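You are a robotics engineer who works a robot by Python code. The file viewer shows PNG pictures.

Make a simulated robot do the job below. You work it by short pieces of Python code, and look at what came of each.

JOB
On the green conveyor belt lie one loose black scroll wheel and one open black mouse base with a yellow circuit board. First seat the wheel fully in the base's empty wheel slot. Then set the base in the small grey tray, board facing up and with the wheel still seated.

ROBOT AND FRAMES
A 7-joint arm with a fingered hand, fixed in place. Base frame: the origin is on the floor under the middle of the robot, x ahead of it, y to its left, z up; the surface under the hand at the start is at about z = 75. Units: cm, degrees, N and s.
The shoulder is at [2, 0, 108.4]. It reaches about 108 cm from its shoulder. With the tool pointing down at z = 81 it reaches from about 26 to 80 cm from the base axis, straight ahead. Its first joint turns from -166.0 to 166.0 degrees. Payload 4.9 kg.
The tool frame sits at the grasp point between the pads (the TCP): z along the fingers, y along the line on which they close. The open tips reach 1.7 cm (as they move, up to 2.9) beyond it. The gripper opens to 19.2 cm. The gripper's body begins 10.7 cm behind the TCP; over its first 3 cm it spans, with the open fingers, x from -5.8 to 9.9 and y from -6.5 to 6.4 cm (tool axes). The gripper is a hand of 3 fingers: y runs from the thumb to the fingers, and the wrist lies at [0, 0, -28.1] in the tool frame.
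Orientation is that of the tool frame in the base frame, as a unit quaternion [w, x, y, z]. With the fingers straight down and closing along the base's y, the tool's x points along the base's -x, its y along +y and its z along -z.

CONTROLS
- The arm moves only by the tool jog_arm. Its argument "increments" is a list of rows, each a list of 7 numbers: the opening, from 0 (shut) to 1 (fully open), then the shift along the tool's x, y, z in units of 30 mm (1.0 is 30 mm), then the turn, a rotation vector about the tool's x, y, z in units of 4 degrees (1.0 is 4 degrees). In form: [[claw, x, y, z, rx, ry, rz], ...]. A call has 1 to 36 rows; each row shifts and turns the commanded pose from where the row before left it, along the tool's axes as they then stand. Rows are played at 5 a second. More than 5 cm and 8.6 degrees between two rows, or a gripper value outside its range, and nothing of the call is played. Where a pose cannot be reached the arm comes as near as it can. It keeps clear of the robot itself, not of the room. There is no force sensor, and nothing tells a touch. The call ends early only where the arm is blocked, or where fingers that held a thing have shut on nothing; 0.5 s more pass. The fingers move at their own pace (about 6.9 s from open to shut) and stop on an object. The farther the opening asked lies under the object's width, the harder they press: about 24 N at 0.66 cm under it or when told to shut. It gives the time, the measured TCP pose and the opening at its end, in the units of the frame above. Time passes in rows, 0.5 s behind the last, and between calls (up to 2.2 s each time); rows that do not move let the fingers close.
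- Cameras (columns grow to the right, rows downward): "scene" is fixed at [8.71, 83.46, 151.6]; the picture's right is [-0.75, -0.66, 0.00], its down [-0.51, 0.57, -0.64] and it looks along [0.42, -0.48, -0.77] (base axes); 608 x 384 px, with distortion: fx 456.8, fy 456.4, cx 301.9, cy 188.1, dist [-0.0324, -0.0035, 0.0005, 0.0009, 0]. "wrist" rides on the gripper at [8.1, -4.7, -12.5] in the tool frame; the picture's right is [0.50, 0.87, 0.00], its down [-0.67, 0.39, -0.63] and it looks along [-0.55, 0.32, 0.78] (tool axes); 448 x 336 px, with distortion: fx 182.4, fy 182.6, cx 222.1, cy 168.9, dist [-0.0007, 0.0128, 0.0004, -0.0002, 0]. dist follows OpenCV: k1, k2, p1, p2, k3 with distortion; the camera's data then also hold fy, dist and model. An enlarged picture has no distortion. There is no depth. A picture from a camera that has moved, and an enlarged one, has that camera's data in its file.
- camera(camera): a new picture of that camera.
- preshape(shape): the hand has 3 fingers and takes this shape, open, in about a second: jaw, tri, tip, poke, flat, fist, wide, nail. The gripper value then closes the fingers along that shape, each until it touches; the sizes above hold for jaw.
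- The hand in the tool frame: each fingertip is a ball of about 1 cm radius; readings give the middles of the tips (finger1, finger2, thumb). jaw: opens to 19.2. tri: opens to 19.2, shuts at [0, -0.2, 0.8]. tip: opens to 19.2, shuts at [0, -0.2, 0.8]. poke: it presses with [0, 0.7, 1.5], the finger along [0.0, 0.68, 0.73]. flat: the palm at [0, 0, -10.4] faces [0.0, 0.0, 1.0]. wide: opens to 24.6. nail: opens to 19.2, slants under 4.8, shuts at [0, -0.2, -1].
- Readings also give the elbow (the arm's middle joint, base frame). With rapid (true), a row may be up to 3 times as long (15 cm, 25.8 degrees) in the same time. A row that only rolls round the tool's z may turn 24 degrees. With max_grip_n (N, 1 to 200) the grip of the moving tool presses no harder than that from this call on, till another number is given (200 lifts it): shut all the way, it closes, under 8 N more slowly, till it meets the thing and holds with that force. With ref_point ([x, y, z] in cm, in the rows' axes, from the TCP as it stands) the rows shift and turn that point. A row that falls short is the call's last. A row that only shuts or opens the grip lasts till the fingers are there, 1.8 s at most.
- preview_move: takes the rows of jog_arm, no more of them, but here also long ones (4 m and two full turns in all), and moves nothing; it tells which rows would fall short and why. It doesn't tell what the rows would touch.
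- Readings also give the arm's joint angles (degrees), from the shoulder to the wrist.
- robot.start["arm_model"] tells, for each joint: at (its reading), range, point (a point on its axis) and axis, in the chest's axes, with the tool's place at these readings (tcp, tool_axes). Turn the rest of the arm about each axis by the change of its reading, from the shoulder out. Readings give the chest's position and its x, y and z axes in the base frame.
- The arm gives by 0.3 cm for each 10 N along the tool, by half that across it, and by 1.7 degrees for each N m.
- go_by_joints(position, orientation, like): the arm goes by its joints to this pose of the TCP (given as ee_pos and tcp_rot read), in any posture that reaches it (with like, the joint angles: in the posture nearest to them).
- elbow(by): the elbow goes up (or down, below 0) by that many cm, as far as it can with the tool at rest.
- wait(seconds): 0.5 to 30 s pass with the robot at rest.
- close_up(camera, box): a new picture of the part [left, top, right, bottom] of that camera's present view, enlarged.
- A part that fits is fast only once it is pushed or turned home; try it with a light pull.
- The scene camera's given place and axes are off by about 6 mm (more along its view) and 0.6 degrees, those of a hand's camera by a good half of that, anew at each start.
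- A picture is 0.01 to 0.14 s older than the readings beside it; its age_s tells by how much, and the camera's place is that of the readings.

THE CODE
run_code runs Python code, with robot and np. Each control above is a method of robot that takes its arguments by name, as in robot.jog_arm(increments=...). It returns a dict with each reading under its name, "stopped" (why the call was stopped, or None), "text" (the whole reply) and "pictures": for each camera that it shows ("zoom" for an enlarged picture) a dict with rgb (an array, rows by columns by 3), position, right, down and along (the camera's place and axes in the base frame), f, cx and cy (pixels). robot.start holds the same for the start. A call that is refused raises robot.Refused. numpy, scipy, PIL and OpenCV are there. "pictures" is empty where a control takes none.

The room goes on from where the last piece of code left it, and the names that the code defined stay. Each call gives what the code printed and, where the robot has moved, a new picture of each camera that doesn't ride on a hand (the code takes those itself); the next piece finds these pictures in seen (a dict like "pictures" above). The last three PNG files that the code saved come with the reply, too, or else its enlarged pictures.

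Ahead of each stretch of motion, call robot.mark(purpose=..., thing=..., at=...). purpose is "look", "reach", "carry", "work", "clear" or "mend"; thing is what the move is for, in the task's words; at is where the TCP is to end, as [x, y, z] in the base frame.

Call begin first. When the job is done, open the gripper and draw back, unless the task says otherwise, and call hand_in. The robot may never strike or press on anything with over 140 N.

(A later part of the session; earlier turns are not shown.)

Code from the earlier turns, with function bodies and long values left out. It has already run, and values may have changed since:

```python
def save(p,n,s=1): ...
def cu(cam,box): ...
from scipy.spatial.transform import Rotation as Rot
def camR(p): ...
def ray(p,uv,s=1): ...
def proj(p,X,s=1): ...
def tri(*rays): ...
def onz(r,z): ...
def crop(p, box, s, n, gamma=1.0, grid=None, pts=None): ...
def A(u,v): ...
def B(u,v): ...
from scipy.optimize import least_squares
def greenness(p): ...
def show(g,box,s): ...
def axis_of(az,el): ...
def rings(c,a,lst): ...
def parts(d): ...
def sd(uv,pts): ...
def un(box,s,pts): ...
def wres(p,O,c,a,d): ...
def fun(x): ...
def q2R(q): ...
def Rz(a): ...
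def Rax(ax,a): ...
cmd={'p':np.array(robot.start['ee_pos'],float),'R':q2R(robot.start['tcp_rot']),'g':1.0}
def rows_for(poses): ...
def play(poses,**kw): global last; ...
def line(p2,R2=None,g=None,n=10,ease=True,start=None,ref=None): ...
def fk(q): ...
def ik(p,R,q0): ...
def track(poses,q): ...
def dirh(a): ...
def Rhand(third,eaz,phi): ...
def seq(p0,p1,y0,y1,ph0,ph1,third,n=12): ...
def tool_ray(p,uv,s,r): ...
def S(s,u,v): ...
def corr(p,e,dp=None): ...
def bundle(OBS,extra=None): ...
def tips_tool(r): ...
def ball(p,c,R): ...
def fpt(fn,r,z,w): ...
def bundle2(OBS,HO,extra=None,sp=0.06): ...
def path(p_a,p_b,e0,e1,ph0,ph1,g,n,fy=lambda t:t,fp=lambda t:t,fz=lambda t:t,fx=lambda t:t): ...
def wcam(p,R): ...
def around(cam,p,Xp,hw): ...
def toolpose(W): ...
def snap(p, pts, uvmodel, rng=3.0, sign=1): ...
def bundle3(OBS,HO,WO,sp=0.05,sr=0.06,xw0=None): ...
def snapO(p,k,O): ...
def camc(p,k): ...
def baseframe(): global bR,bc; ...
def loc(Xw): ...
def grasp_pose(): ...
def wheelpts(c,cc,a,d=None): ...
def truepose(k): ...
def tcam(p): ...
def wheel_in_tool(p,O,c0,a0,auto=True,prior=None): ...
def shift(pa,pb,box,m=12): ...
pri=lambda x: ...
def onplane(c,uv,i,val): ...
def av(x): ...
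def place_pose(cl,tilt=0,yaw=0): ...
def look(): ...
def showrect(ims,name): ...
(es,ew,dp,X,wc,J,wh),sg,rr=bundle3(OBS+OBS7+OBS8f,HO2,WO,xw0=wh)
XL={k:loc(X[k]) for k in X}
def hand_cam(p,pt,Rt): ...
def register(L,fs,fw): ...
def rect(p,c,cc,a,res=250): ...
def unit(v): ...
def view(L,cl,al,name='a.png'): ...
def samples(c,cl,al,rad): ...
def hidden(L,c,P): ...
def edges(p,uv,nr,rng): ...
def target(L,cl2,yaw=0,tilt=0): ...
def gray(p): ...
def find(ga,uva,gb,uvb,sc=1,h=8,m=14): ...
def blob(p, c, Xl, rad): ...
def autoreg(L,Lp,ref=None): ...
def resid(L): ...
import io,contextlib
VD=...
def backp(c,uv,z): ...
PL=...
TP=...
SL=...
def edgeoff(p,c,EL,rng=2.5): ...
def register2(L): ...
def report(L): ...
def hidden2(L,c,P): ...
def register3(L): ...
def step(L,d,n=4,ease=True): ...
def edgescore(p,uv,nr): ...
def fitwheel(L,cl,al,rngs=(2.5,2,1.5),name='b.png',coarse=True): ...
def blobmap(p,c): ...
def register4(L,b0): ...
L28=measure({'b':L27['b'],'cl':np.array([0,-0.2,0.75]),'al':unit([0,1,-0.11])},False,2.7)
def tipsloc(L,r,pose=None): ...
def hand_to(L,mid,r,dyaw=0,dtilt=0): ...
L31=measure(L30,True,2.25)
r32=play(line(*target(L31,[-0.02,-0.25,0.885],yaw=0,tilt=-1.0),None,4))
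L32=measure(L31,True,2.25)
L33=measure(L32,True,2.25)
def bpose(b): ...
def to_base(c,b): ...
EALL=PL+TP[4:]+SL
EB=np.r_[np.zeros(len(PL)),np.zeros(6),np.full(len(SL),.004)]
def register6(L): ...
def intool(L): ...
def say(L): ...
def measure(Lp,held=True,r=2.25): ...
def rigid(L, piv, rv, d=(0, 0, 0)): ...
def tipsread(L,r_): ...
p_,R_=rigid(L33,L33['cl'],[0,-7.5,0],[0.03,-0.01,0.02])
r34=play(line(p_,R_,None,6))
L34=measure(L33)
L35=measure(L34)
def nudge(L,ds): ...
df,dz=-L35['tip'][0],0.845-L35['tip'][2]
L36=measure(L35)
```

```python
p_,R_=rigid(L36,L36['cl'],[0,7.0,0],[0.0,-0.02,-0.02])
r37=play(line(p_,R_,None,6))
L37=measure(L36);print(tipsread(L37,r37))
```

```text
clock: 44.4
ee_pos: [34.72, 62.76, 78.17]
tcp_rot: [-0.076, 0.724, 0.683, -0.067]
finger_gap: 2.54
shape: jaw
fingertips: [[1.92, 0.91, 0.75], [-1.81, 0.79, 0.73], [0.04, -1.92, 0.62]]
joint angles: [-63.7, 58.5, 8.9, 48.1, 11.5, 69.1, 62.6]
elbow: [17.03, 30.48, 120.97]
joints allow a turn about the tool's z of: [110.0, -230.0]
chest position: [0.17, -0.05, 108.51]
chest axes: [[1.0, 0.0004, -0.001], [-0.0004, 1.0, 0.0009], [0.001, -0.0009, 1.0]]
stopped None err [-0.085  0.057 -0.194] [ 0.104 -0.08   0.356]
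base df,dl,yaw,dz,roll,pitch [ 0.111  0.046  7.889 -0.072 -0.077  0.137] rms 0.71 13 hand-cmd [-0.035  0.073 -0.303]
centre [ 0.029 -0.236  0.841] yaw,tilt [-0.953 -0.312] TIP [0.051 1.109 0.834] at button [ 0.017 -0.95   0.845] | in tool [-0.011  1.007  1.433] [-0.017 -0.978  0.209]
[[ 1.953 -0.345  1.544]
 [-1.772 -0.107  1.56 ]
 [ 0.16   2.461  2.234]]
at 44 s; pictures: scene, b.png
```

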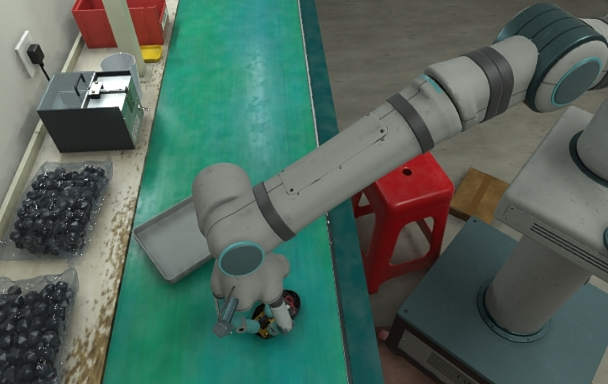

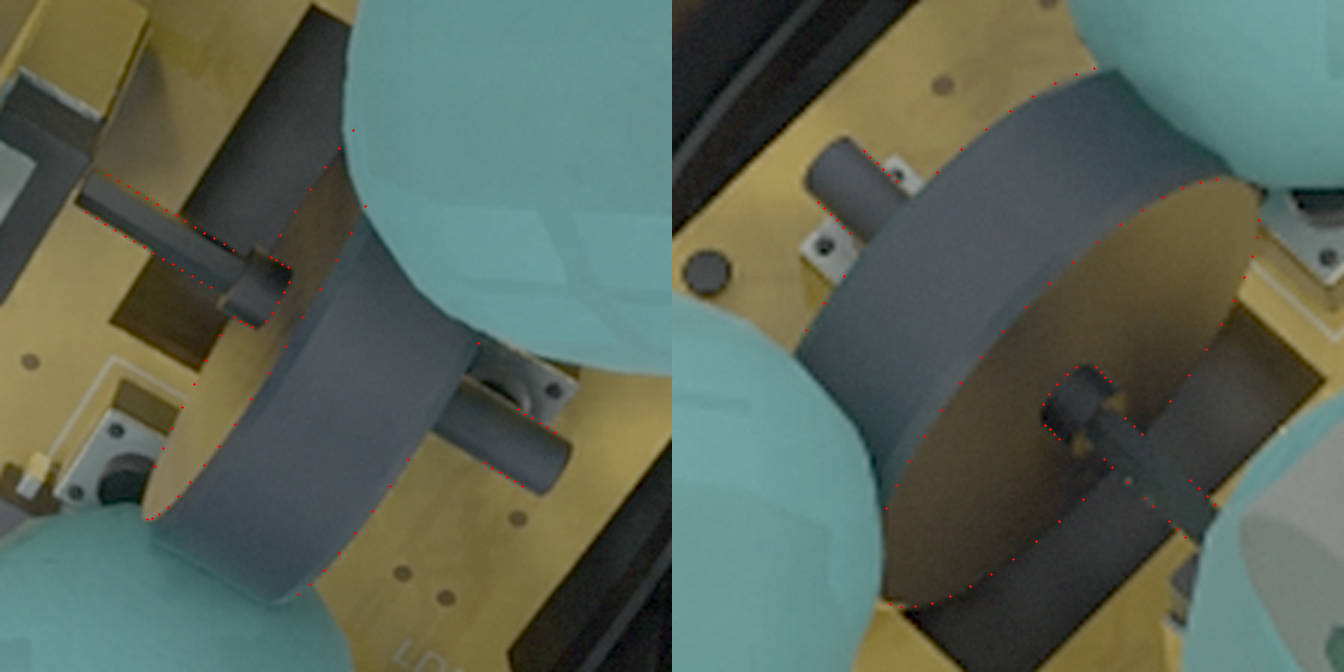

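```python
L38=measure(L37)
df=-L38['tip'][0]-0.01
r39=nudge(L38,[(df*.6,.01,0.003),(df,.03,0.005)])
L39=measure(L38)
```

```text
base df,dl,yaw,dz,roll,pitch [ 0.111  0.046  7.891 -0.072 -0.072  0.145] rms 0.71 13 hand-cmd [-0.036  0.073 -0.303]
centre [ 0.028 -0.236  0.841] yaw,tilt [-0.96  -0.304] TIP [0.051 1.109 0.834] at button [ 0.016 -0.95   0.845] | in tool [-0.011  1.006  1.432] [-0.017 -0.978  0.209]
clock: 44.9
ee_pos: [34.67, 62.71, 78.21]
tcp_rot: [-0.076, 0.724, 0.683, -0.066]
finger_gap: 2.54
shape: jaw
fingertips: [[1.92, 0.91, 0.75], [-1.81, 0.79, 0.73], [0.04, -1.92, 0.62]]
joint angles: [-63.7, 58.1, 9.1, 48.4, 11.6, 68.9, 62.5]
elbow: [17.08, 30.26, 121.53]
joints allow a turn about the tool's z of: [110.0, -230.0]
chest position: [0.17, -0.05, 108.51]
chest axes: [[1.0, 0.0004, -0.001], [-0.0004, 1.0, 0.0009], [0.001, -0.0009, 1.0]]
stopped None err [-0.103  0.067 -0.159] [ 0.182 -0.163  0.348]
base df,dl,yaw,dz,roll,pitch [ 0.125  0.07   7.942 -0.008  0.115  0.133] rms 0.6 11 hand-cmd [-0.026  0.103 -0.214]
centre [-0.019 -0.195  0.889] yaw,tilt [-1.1   -1.127] TIP [0.007 1.149 0.862] at button [-0.033 -0.95   0.904] | in tool [0.003 1.003 1.416] [-0.014 -0.975  0.221]
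at 45 s; pictures: scene, b.png
```

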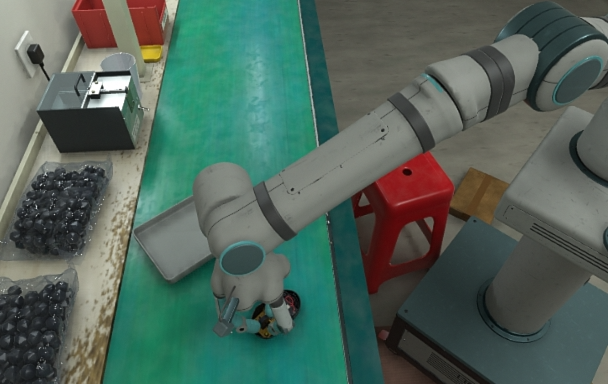

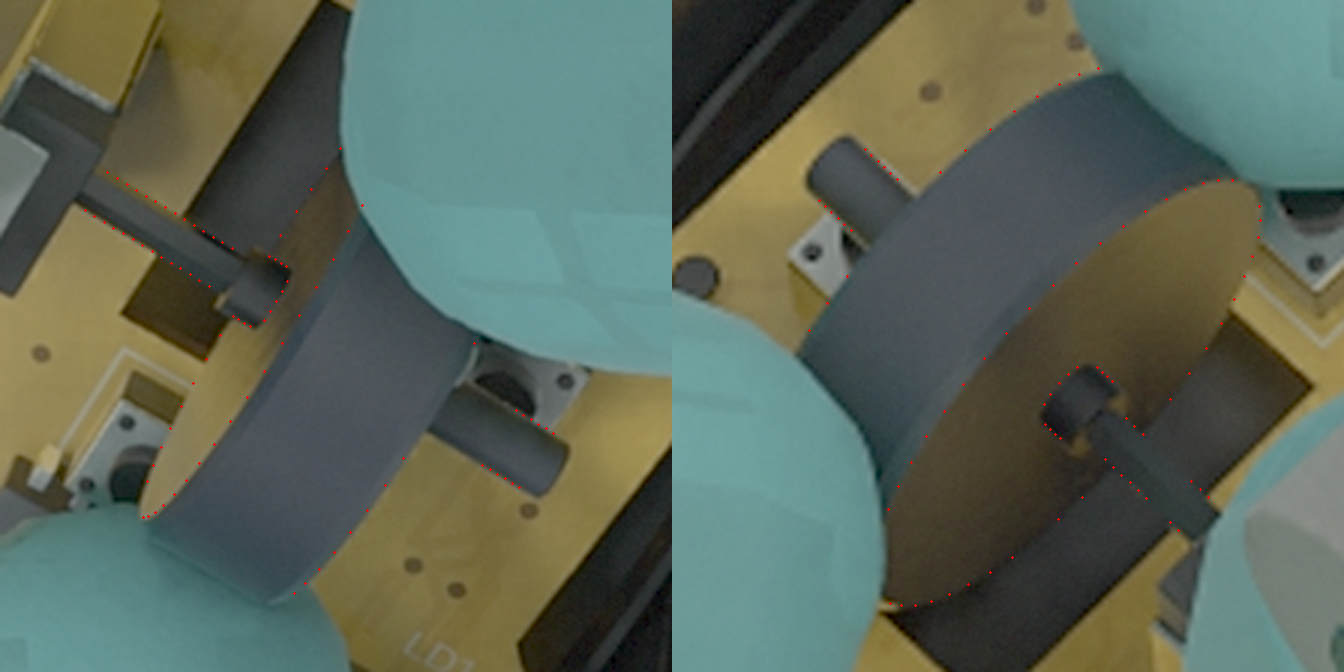

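```python
r40=nudge(L39,[(0,.025,-.012),(0,.06,-.018),(0,.10,-.02),(0,.15,-.02)])
L40=measure(L39)
```

```text
clock: 45.8
ee_pos: [34.63, 62.58, 78.03]
tcp_rot: [-0.076, 0.724, 0.683, -0.066]
finger_gap: 2.54
shape: jaw
fingertips: [[1.92, 0.91, 0.75], [-1.84, 0.93, 0.75], [0.04, -1.92, 0.62]]
joint angles: [-63.8, 57.9, 9.2, 48.7, 11.6, 68.6, 62.6]
elbow: [17.0, 30.33, 121.4]
joints allow a turn about the tool's z of: [110.0, -230.0]
chest position: [0.17, -0.05, 108.51]
chest axes: [[1.0, 0.0004, -0.001], [-0.0004, 1.0, 0.0009], [0.001, -0.0009, 1.0]]
stopped None err [ 0.007 -0.067 -0.319] [ 0.182 -0.163  0.348]
base df,dl,yaw,dz,roll,pitch [0.11  0.149 7.914 0.006 0.038 0.045] rms 0.61 15 hand-cmd [-0.052  0.118 -0.241]
centre [-0.04  -0.116  0.827] yaw,tilt [-0.746 -0.651] TIP [-0.022  1.229  0.811] at button [-0.05  -0.95   0.836] | in tool [0.002 1.008 1.417] [-0.02  -0.977  0.212]
at 46 s; pictures: scene, b.png
```

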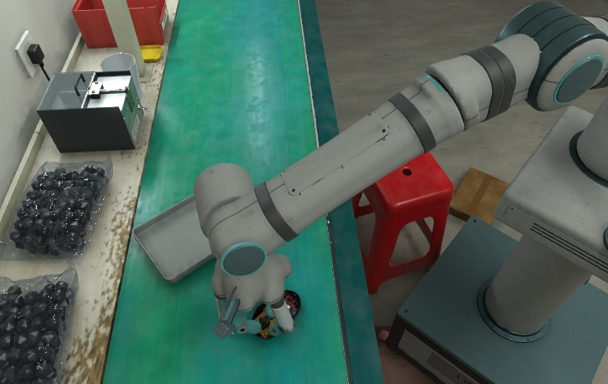

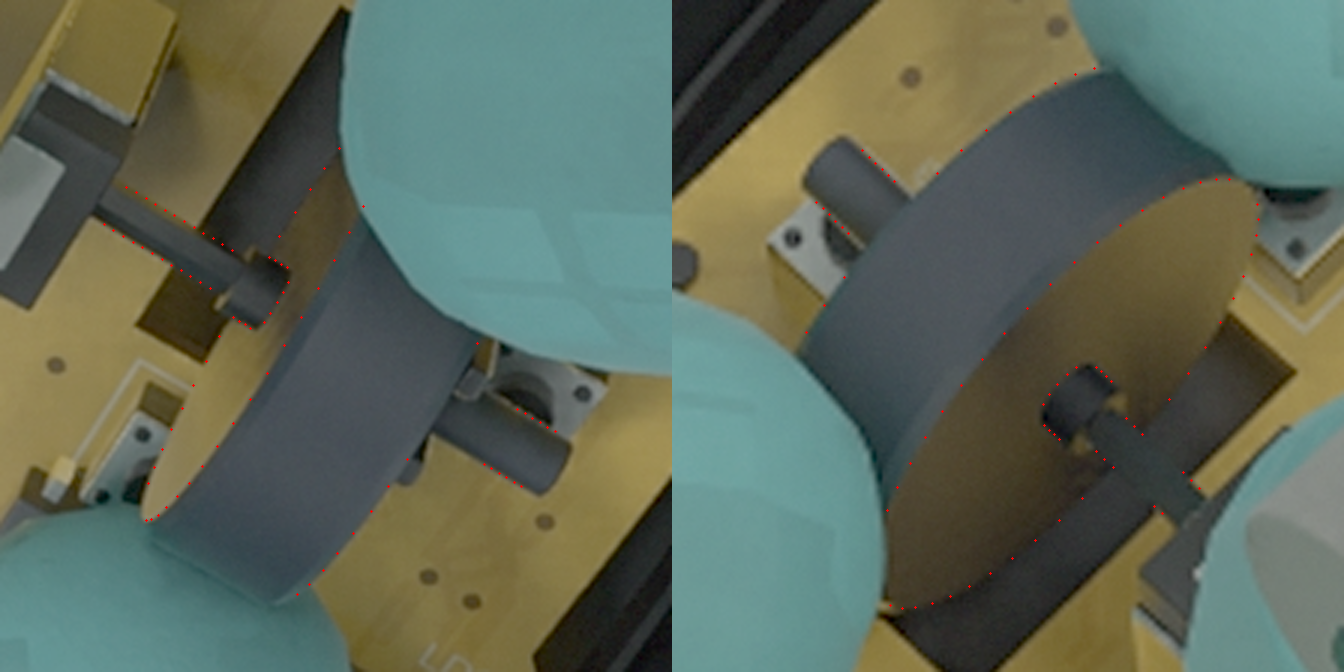

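```python
r41=nudge(L40,[(.012,.04,.008),(.022,.09,.012),(.028,.15,.014),(.03,.21,.015)])
L41=measure(L40)
```

```text
clock: 46.8
ee_pos: [34.35, 62.67, 78.1]
tcp_rot: [-0.076, 0.724, 0.683, -0.066]
finger_gap: 2.54
shape: jaw
fingertips: [[1.92, 0.91, 0.75], [-1.84, 0.93, 0.75], [0.04, -1.92, 0.62]]
joint angles: [-63.9, 57.7, 9.3, 48.9, 11.6, 68.6, 62.7]
elbow: [16.63, 30.21, 121.57]
joints allow a turn about the tool's z of: [110.0, -230.0]
chest position: [0.17, -0.05, 108.51]
chest axes: [[1.0, 0.0004, -0.001], [-0.0004, 1.0, 0.0009], [0.001, -0.0009, 1.0]]
stopped None err [-0.064 -0.012 -0.264] [ 0.182 -0.163  0.348]
base df,dl,yaw,dz,roll,pitch [0.082 0.294 7.879 0.006 0.073 0.002] rms 0.61 14 hand-cmd [-0.079  0.046 -0.252]
centre [-0.035 -0.115  0.831] yaw,tilt [-0.79  -0.661] TIP [-0.017  1.23   0.816] at button [-0.047 -0.95   0.841] | in tool [0.004 1.004 1.417] [-0.019 -0.977  0.212]
at 47 s; pictures: scene, b.png
```

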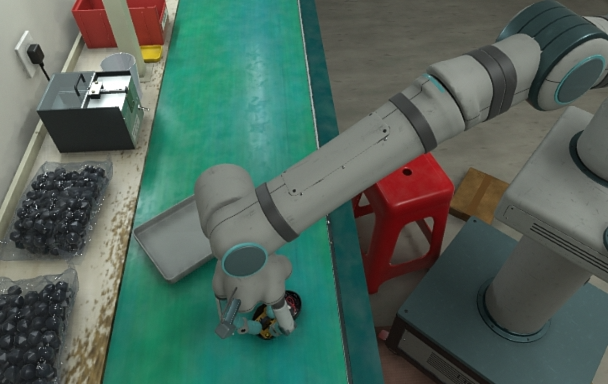

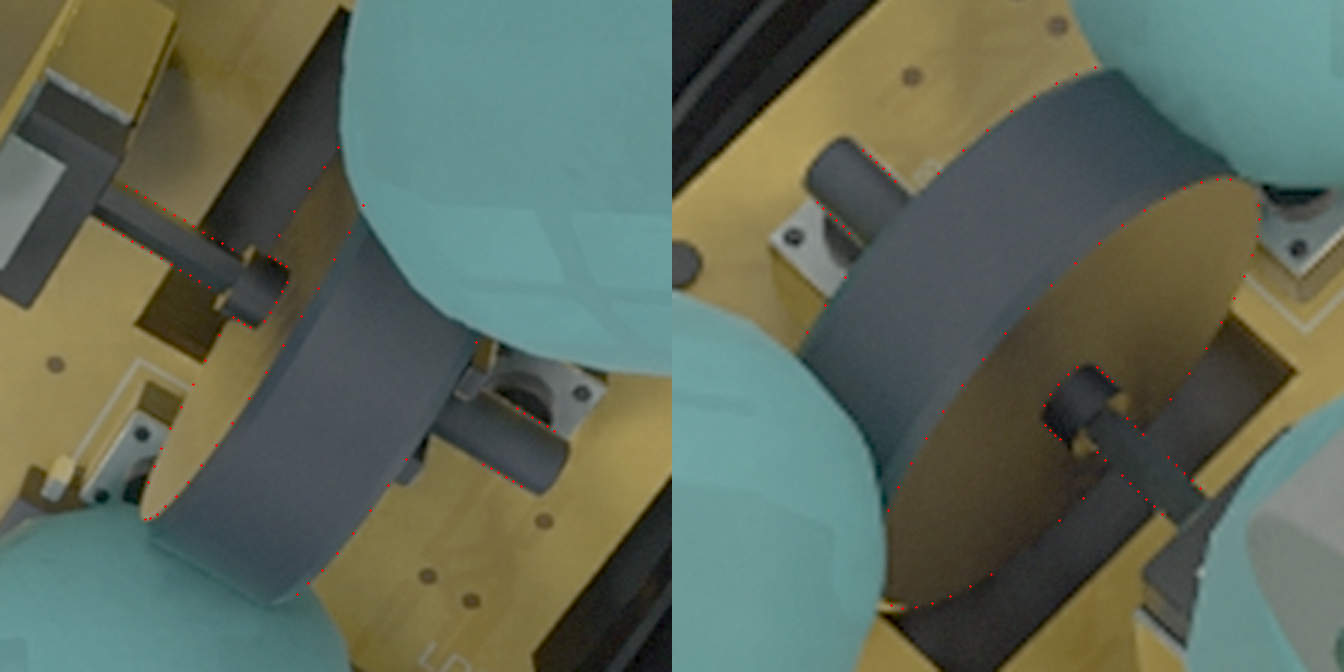

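```python
r42=nudge(L41,[(.015,.01,.025),(.025,.04,.04),(.03,.08,.045),(.03,.13,.045)])
L42=measure(L41)
```

```text
clock: 47.8
ee_pos: [34.13, 62.73, 78.21]
tcp_rot: [-0.076, 0.724, 0.683, -0.066]
finger_gap: 2.54
shape: jaw
fingertips: [[1.92, 0.91, 0.75], [-1.84, 0.93, 0.75], [0.04, -1.92, 0.62]]
joint angles: [-64.1, 57.7, 9.3, 49.0, 11.6, 68.5, 62.9]
elbow: [16.43, 30.32, 121.67]
joints allow a turn about the tool's z of: [110.0, -230.0]
chest position: [0.17, -0.05, 108.51]
chest axes: [[1.0, 0.0004, -0.001], [-0.0004, 1.0, 0.0009], [0.001, -0.0009, 1.0]]
stopped None err [-0.155  0.014 -0.199] [ 0.182 -0.163  0.348]
base df,dl,yaw,dz,roll,pitch [0.159 0.536 8.829 0.002 0.098 0.084] rms 0.7 14 hand-cmd [ 0.008  0.139 -0.226]
centre [-0.03  -0.137  0.882] yaw,tilt [-1.783 -0.923] TIP [0.012 1.208 0.86 ] at button [-0.055 -0.95   0.895] | in tool [-0.006  1.014  1.437] [-0.017 -0.976  0.218]
at 48 s; pictures: scene, b.png
```

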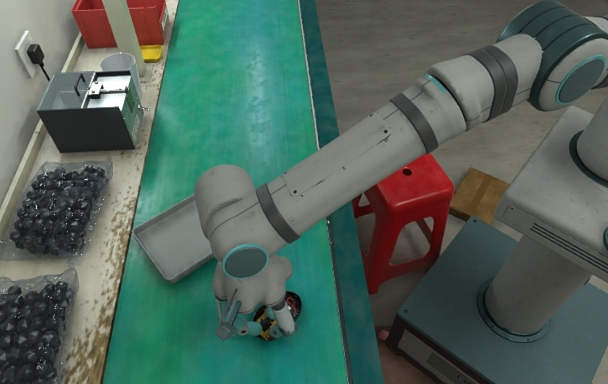

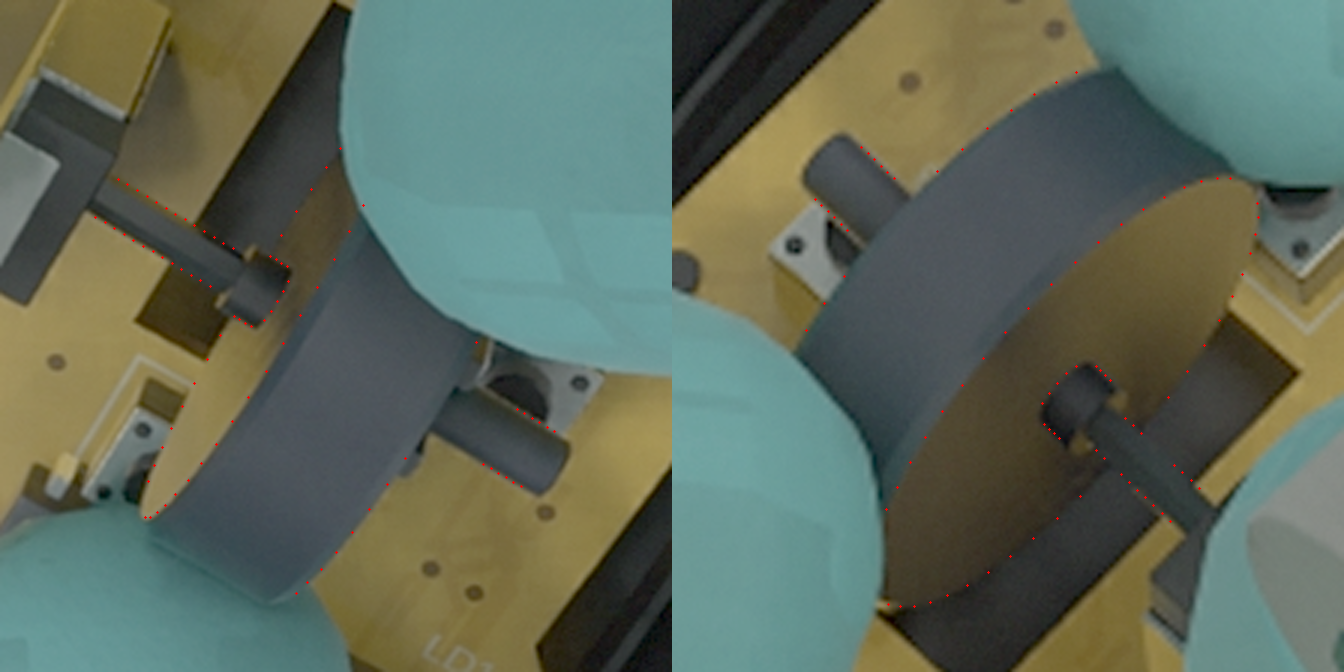

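```python
t_=L42['tip']
p_,R_=rigid(L42,t_,[0,0,2.2],[-0.02,0.03,-0.035])
s1=line(p_,R_,None,2,False);Rl=bR@Rz(L42['b'][2])
r43=play(s1+[(p_+Rl@[0,d,0],R_,cmd['g']) for d in(.04,.09)])
L43=measure(L42)
```

```text
clock: 48.7
ee_pos: [34.15, 62.71, 78.15]
tcp_rot: [-0.073, 0.713, 0.693, -0.071]
finger_gap: 2.54
shape: jaw
fingertips: [[1.92, 0.91, 0.75], [-1.72, 0.91, 0.7], [0.04, -1.92, 0.62]]
joint angles: [-64.2, 58.9, 8.8, 47.7, 11.2, 70.0, 61.5]
elbow: [16.57, 30.61, 120.82]
joints allow a turn about the tool's z of: [110.0, -230.0]
chest position: [0.17, -0.05, 108.51]
chest axes: [[1.0, 0.0004, -0.001], [-0.0004, 1.0, 0.0009], [0.001, -0.0009, 1.0]]
stopped None err [-0.015 -0.012 -0.224] [-0.284  0.012 -0.095]
base df,dl,yaw,dz,roll,pitch [ 0.125  0.531  8.874 -0.046  0.043  0.132] rms 0.61 12 hand-cmd [-0.03  -0.007 -0.308]
centre [-0.044 -0.157  0.822] yaw,tilt [-0.181 -1.462] TIP [-0.039  1.188  0.788] at button [-0.046 -0.95   0.843] | in tool [-0.004  1.013  1.428] [-0.013 -0.973  0.228]
at 49 s; pictures: scene, b.png
```

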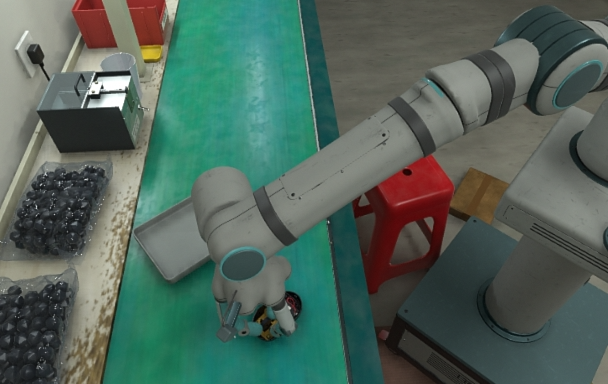

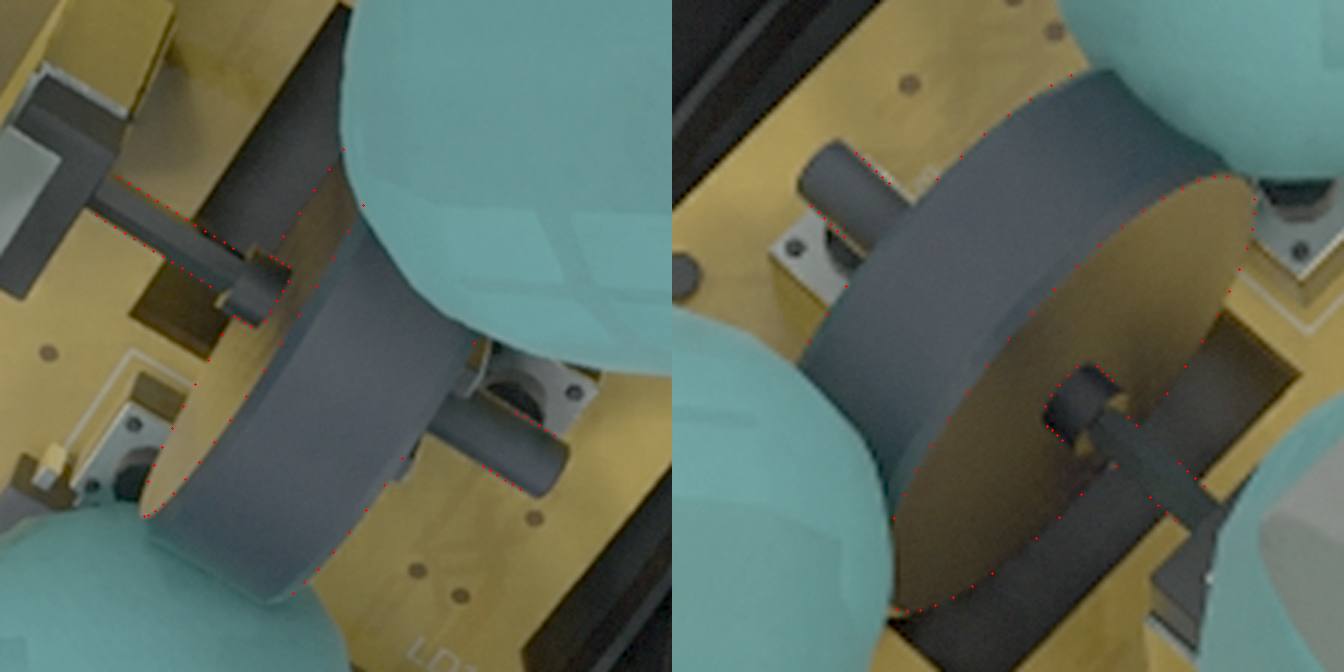

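```python
cmd['g']=1.85/19.2
r44=nudge(L43,[(.015,.01,.02),(.03,.03,.04),(.032,.05,.042)])
L44=measure(L43,r=2.1);print(tipsread(L44,r44))
crop(L44['w'],[0,0,448,333],2,'c.png',0.6)
```

```text
clock: 54.3
ee_pos: [34.0, 62.73, 78.05]
tcp_rot: [-0.073, 0.713, 0.693, -0.071]
finger_gap: 2.5
shape: jaw
fingertips: [[1.92, 0.91, 0.75], [-1.72, 0.91, 0.7], [0.04, -1.92, 0.62]]
joint angles: [-64.3, 58.5, 8.9, 48.0, 11.2, 69.9, 61.6]
elbow: [16.29, 30.18, 121.31]
joints allow a turn about the tool's z of: [110.0, -230.0]
chest position: [0.17, -0.05, 108.51]
chest axes: [[1.0, 0.0004, -0.001], [-0.0004, 1.0, 0.0009], [0.001, -0.0009, 1.0]]
stopped None err [-0.115 -0.025 -0.366] [-0.284  0.012 -0.095]
base df,dl,yaw,dz,roll,pitch [0.092 0.615 8.968 0.013 0.017 0.149] rms 0.6 14 hand-cmd [-0.106  0.086 -0.279]
centre [-0.045 -0.096  0.828] yaw,tilt [-0.363 -0.578] TIP [-0.036  1.249  0.815] at button [-0.05  -0.95   0.837] | in tool [0.005 1.018 1.434] [-0.012 -0.977  0.213]
[[ 1.871 -0.166  1.514]
 [-1.769 -0.107  1.573]
 [ 0.045  2.614  2.222]]
at 54 s; pictures: scene, b.png, c.png
```

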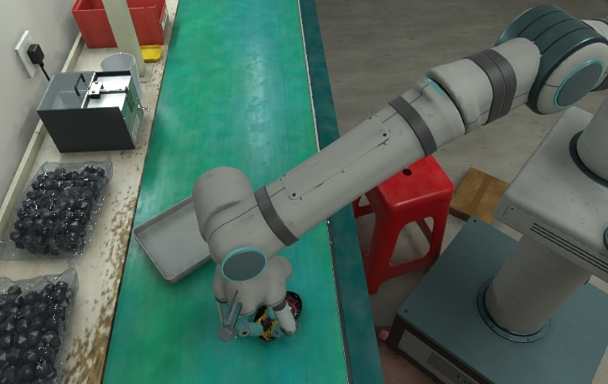

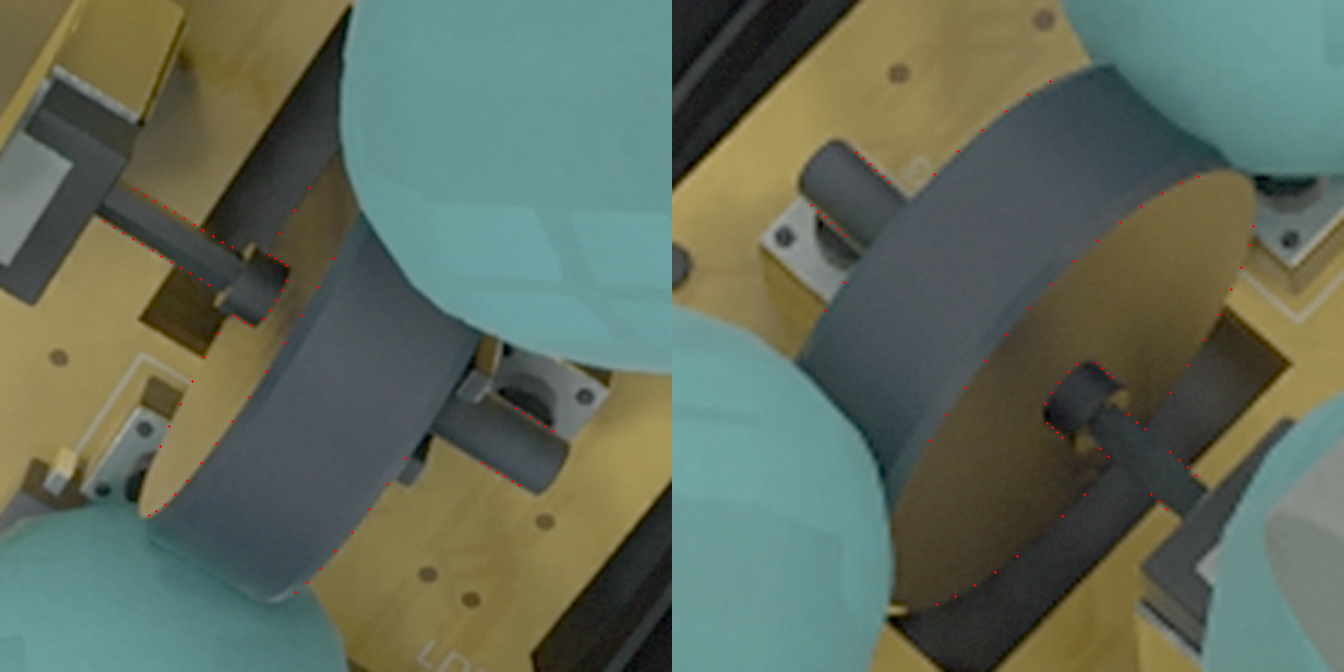

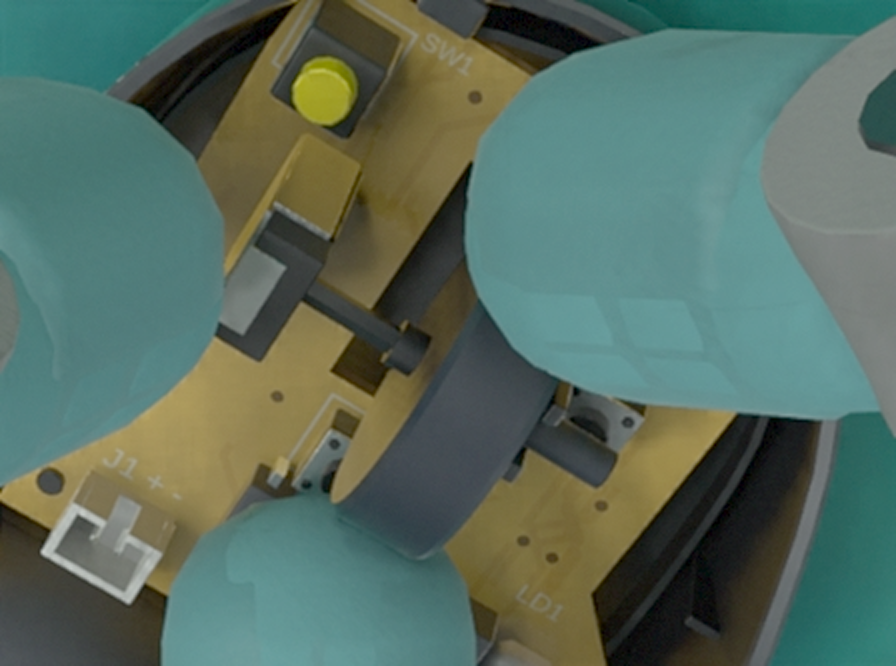

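```python
r45=nudge(L44,[(.01,0,-.06),(.02,.03,-.11),(.03,.09,-.12),(.035,.16,-.12),(.04,.23,-.12),(.04,.30,-.12)])
L45=measure(L44,r=2.1);print(tipsread(L45,r45))
crop(L45['w'],[0,0,448,333],2,'c.png',0.6)
```

```text
clock: 58.0
ee_pos: [33.76, 62.66, 78.02]
tcp_rot: [-0.072, 0.713, 0.693, -0.071]
finger_gap: 2.54
shape: jaw
fingertips: [[1.9, 1.03, 0.7], [-1.82, 0.99, 0.74], [0.04, -1.92, 0.62]]
joint angles: [-64.5, 58.1, 9.2, 48.6, 11.2, 69.4, 61.7]
elbow: [16.09, 30.12, 121.32]
joints allow a turn about the tool's z of: [110.0, -230.0]
chest position: [0.17, -0.05, 108.51]
chest axes: [[1.0, 0.0004, -0.001], [-0.0004, 1.0, 0.0009], [0.001, -0.0009, 1.0]]
stopped None err [-0.056 -0.137 -0.276] [-0.365 -0.068 -0.087]
base df,dl,yaw,dz,roll,pitch [0.044 0.912 9.124 0.027 0.03  0.063] rms 0.62 14 hand-cmd [-0.166  0.096 -0.196]
centre [-0.041 -0.097  0.82 ] yaw,tilt [-0.356 -0.04 ] TIP [-0.033  1.248  0.819] at button [-0.047 -0.95   0.82 ] | in tool [0.023 1.029 1.388] [-0.015 -0.979  0.204]
[[ 1.835 -0.279  1.487]
 [-1.884 -0.151  1.469]
 [ 0.039  2.633  2.171]]
at 58 s; pictures: scene, b.png, c.png
```

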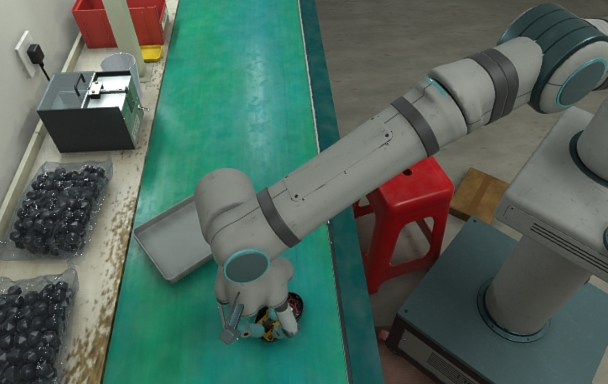

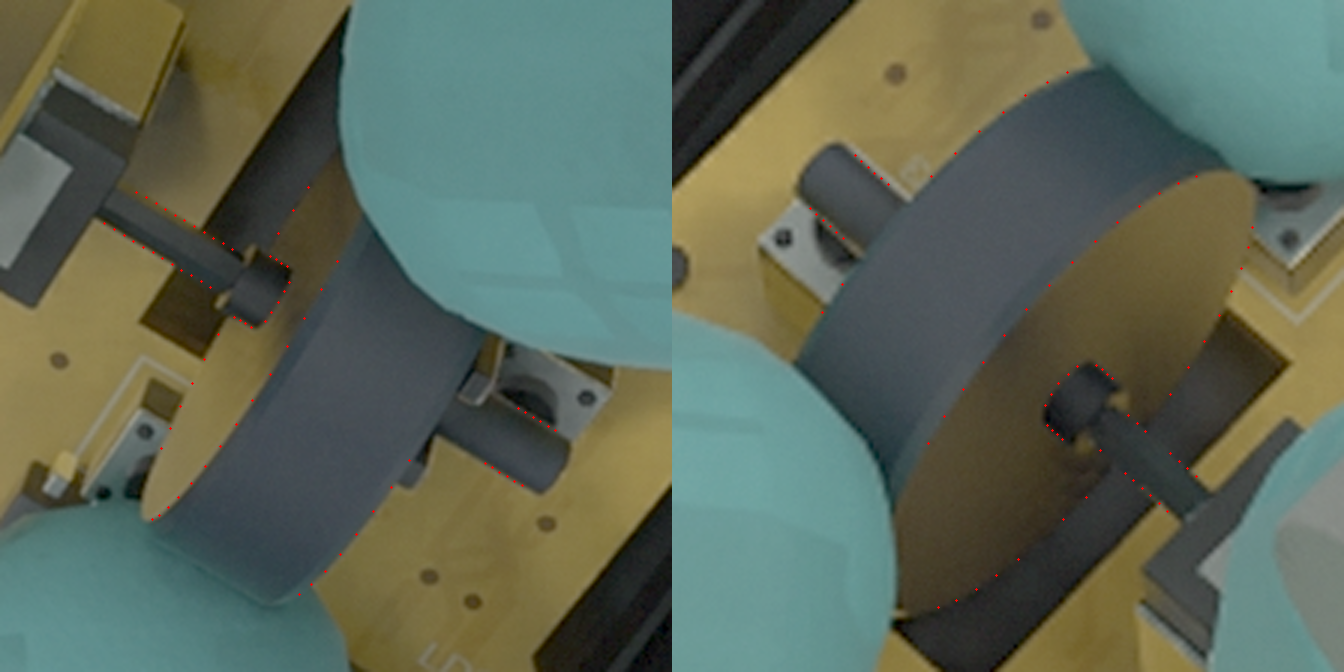

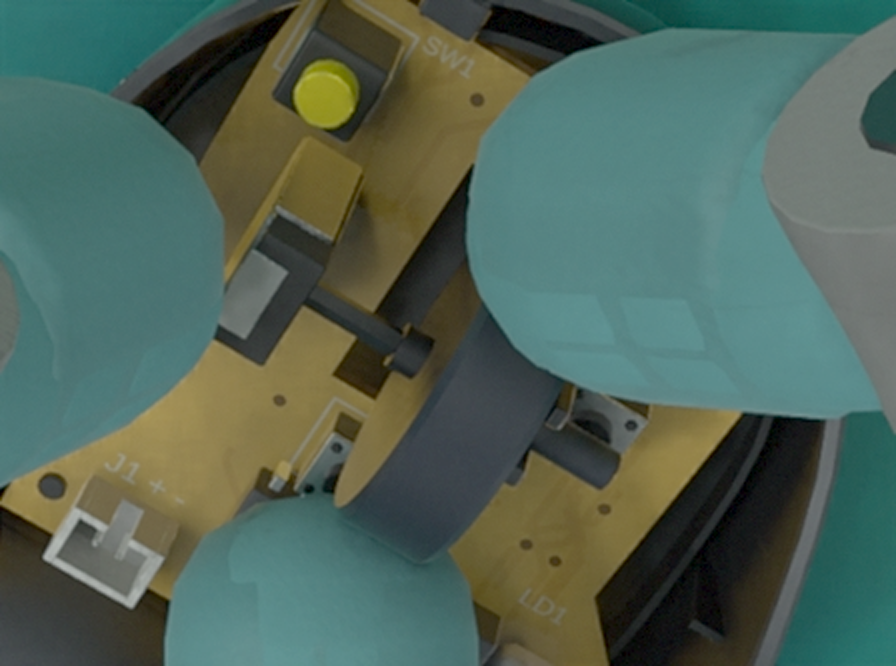

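```python
Rl=bR@Rz(L45['b'][2]);g=3.6/19.2
robot.mark(purpose='clear',thing='scroll wheel',at=[float(v) for v in cmd['p']+Rl@[0,.4,0]])
r46=play([(cmd['p']+Rl@[0,d,z],cmd['R'],gg) for d,z,gg in[(.1,0,cmd['g']),(.22,0,g),(.34,0,g),(.4,.03,g)]])
L46=measure(L45,False,2.75);print(tipsread(L46,r46))
crop(L46['w'],[0,0,448,333],2,'c.png',0.6)
```

```text
clock: 59.2
ee_pos: [33.24, 62.74, 78.14]
tcp_rot: [-0.073, 0.713, 0.693, -0.071]
finger_gap: 3.63
shape: jaw
fingertips: [[2.43, 1.41, 0.87], [-2.22, 1.41, 0.68], [-0.02, -2.84, 0.84]]
joint angles: [-64.7, 57.7, 9.3, 49.0, 11.3, 69.2, 61.9]
elbow: [16.32, 30.16, 121.39]
joints allow a turn about the tool's z of: [110.0, -230.0]
chest position: [0.16, -0.05, 108.51]
chest axes: [[1.0, 0.0004, -0.001], [-0.0004, 1.0, 0.0009], [0.001, -0.0009, 1.0]]
stopped None err [-0.176 -0.06  -0.186] [-0.284  0.012 -0.095]
base df,dl,yaw,dz,roll,pitch [ 0.003  1.066  9.333  0.033 -0.001  0.001] rms 0.47 25 hand-cmd [-0.117  0.064 -0.149]
centre [ 0.026 -0.176  0.797] yaw,tilt [-0.648 -3.977] TIP [0.041 1.166 0.704] at button [ 0.017 -0.95   0.851] | in tool [0.035 1.321 1.423] [-0.014 -0.963  0.271]
[[ 2.417 -0.437  1.313]
 [-2.232 -0.356  1.513]
 [ 0.076  3.78   2.214]]
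at 59 s; pictures: scene, b.png, c.png
```

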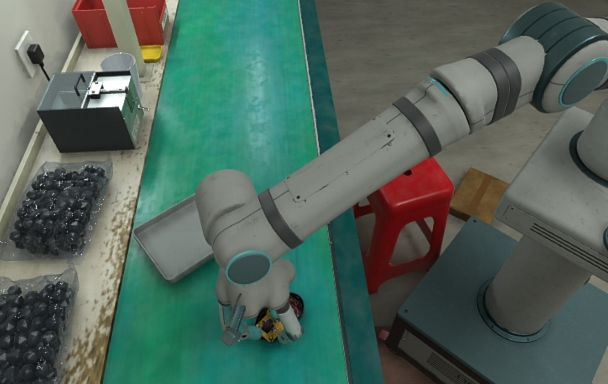

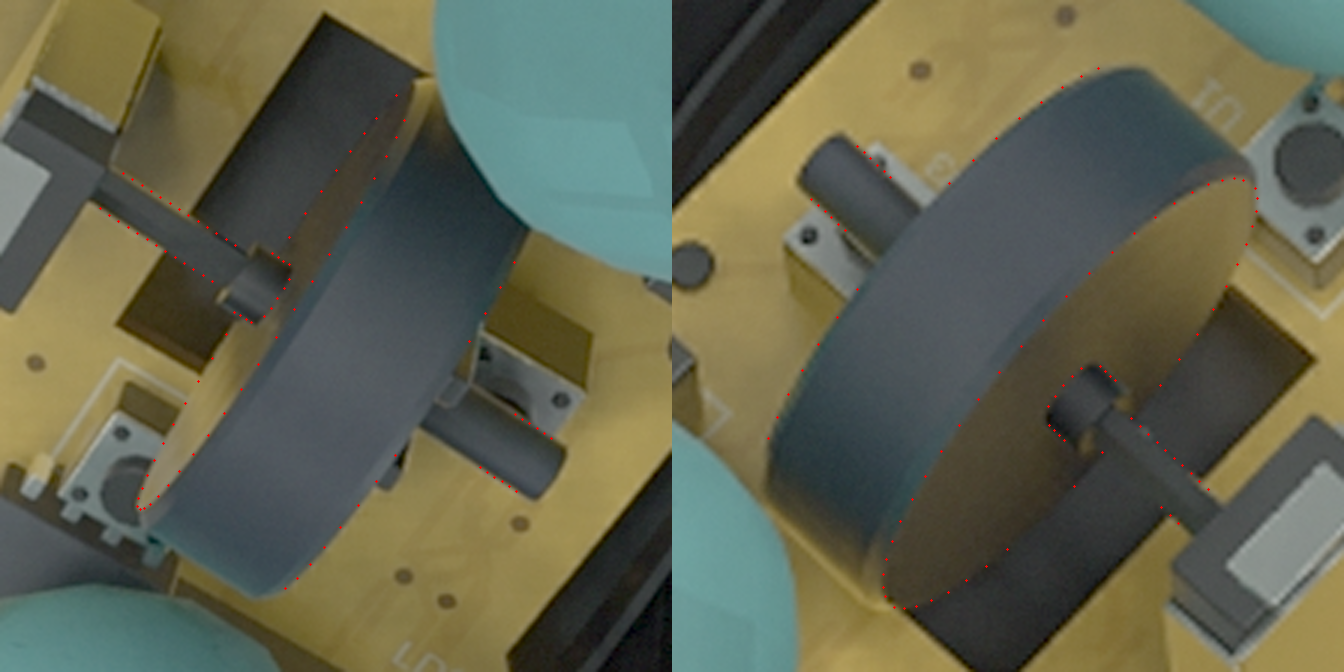

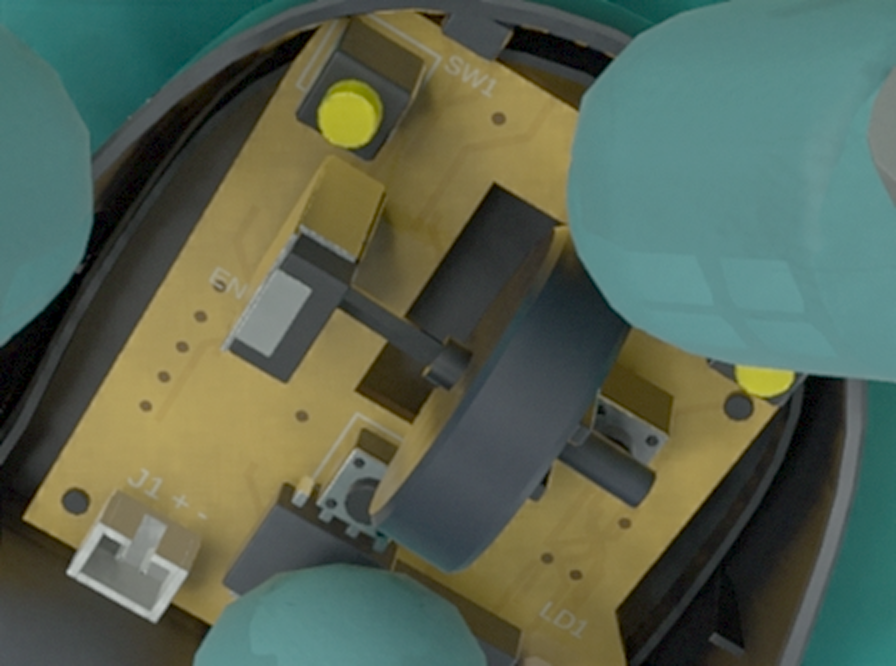

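```python
ob,Rb=bpose(np.r_[L46['b'][:3],0,0,0])
Rq=Rb@np.array([[0,-1,0],[-1,0,0],[0,0,-1.]]).T   # tool x = -l, y = -f, z down
offc=cmd['p']-L46['hand'][0]
def pair_pose(f1,r=2.48): return ob+Rb@np.array(f1)-Rq@np.array([.866*r,.5*r,.8])+offc
pq=pair_pose([0.01,-1.70,2.25]);print(pq,cmd['p'])
N=16;PD=[];rv=Rot.from_matrix(Rq@cmd['R'].T).as_rotvec()
for t in np.linspace(0,1,N+4)[1:]:
    u=np.clip((t-.09)/.76,0,1);s=0.6*u+0.4*(3*u*u-2*u**3);h=1.55*min(1,np.sin(np.pi*t)*1.7)
    PD.append((cmd['p']*(1-s)+pq*s+[0,0,h],Rot.from_rotvec(rv*s).as_matrix()@cmd['R'],cmd['g'] if t<.6 else 3.1/19.2))
for p,R,g in PD[::2]: print(((p-offc+tips_tool(g*9.6+.95)@R.T-ob)@Rb).round(1).tolist())
print(np.linalg.norm(np.array(rows_for(PD))[:,4:],axis=1).max()*4)
print(robot.preview_move(increments=rows_for(PD))['text'])
```

```text
[33.799 64.027 78.884] [33.416 62.8   78.326]
[[2.4, -0.4, 1.9], [-2.4, -0.3, 1.9], [0.1, 3.7, 2.7]]
[[2.3, -0.7, 2.7], [-2.4, -0.1, 2.7], [0.4, 3.6, 3.5]]
[[2.1, -1.1, 3.1], [-2.4, 0.3, 3.2], [1.1, 3.5, 3.8]]
[[1.8, -1.6, 3.2], [-2.3, 0.9, 3.3], [1.9, 3.1, 3.8]]
[[1.3, -1.9, 3.3], [-2.0, 1.5, 3.5], [2.7, 2.6, 3.8]]
[[0.8, -2.1, 3.4], [-1.5, 2.0, 3.6], [3.3, 2.0, 3.8]]
[[0.4, -1.9, 3.6], [-0.7, 2.3, 3.7], [3.5, 1.2, 3.8]]
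[[0.1, -1.8, 3.7], [-0.2, 2.5, 3.8], [3.7, 0.7, 3.8]]
[[0.0, -1.7, 3.1], [0.0, 2.6, 3.1], [3.8, 0.4, 3.1]]
[[0.0, -1.7, 2.2], [0.0, 2.6, 2.2], [3.8, 0.4, 2.2]]
7.396524017531908
every row is in reach
fingertips at the last pose, as now bent (base frame): [[36.1, 62.6, 77.9], [31.4, 62.6, 78.0], [33.7, 66.8, 77.8]]
at 59 s; pictures: scene
```

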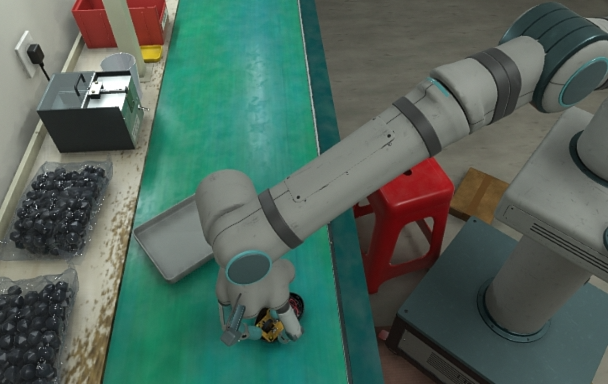

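```python
robot.mark(purpose='mend',thing='scroll wheel',at=[float(v) for v in pq-[0,0,.5]])
PD2=PD[:-1]+[(pq+[0,0,.15],Rq,3.1/19.2),PD[-1]]
r47=play(PD2)
with contextlib.redirect_stdout(io.StringIO()): L47=look()
crop(L47['w'],[0,0,448,333],3,'a.png',0.55);crop(L47['wf'],[0,0,448,333],3,'b.png',0.6);crop(L47['s'],[0,0,608,384],2,'c.png',0.55)
```

```text
clock: 63.4
ee_pos: [33.74, 64.05, 78.67]
tcp_rot: [0.001, 1.0, 0.001, 0.0]
finger_gap: 3.27
shape: jaw
fingertips: [[2.13, 1.25, 0.89], [-2.17, 1.16, 0.68], [0.03, -2.6, 0.68]]
joint angles: [-69.2, 52.9, 11.6, 54.6, 0.0, 61.1, 159.1]
elbow: [13.57, 30.05, 123.56]
joints allow a turn about the tool's z of: [10.0, -330.0]
chest position: [0.17, -0.05, 108.51]
chest axes: [[1.0, 0.0004, -0.001], [-0.0004, 1.0, 0.0009], [0.001, -0.0009, 1.0]]
stopped None err [-0.059  0.023 -0.214] [-0.115  0.     0.246]
at 63 s; pictures: scene, a.png, b.png, c.png
```

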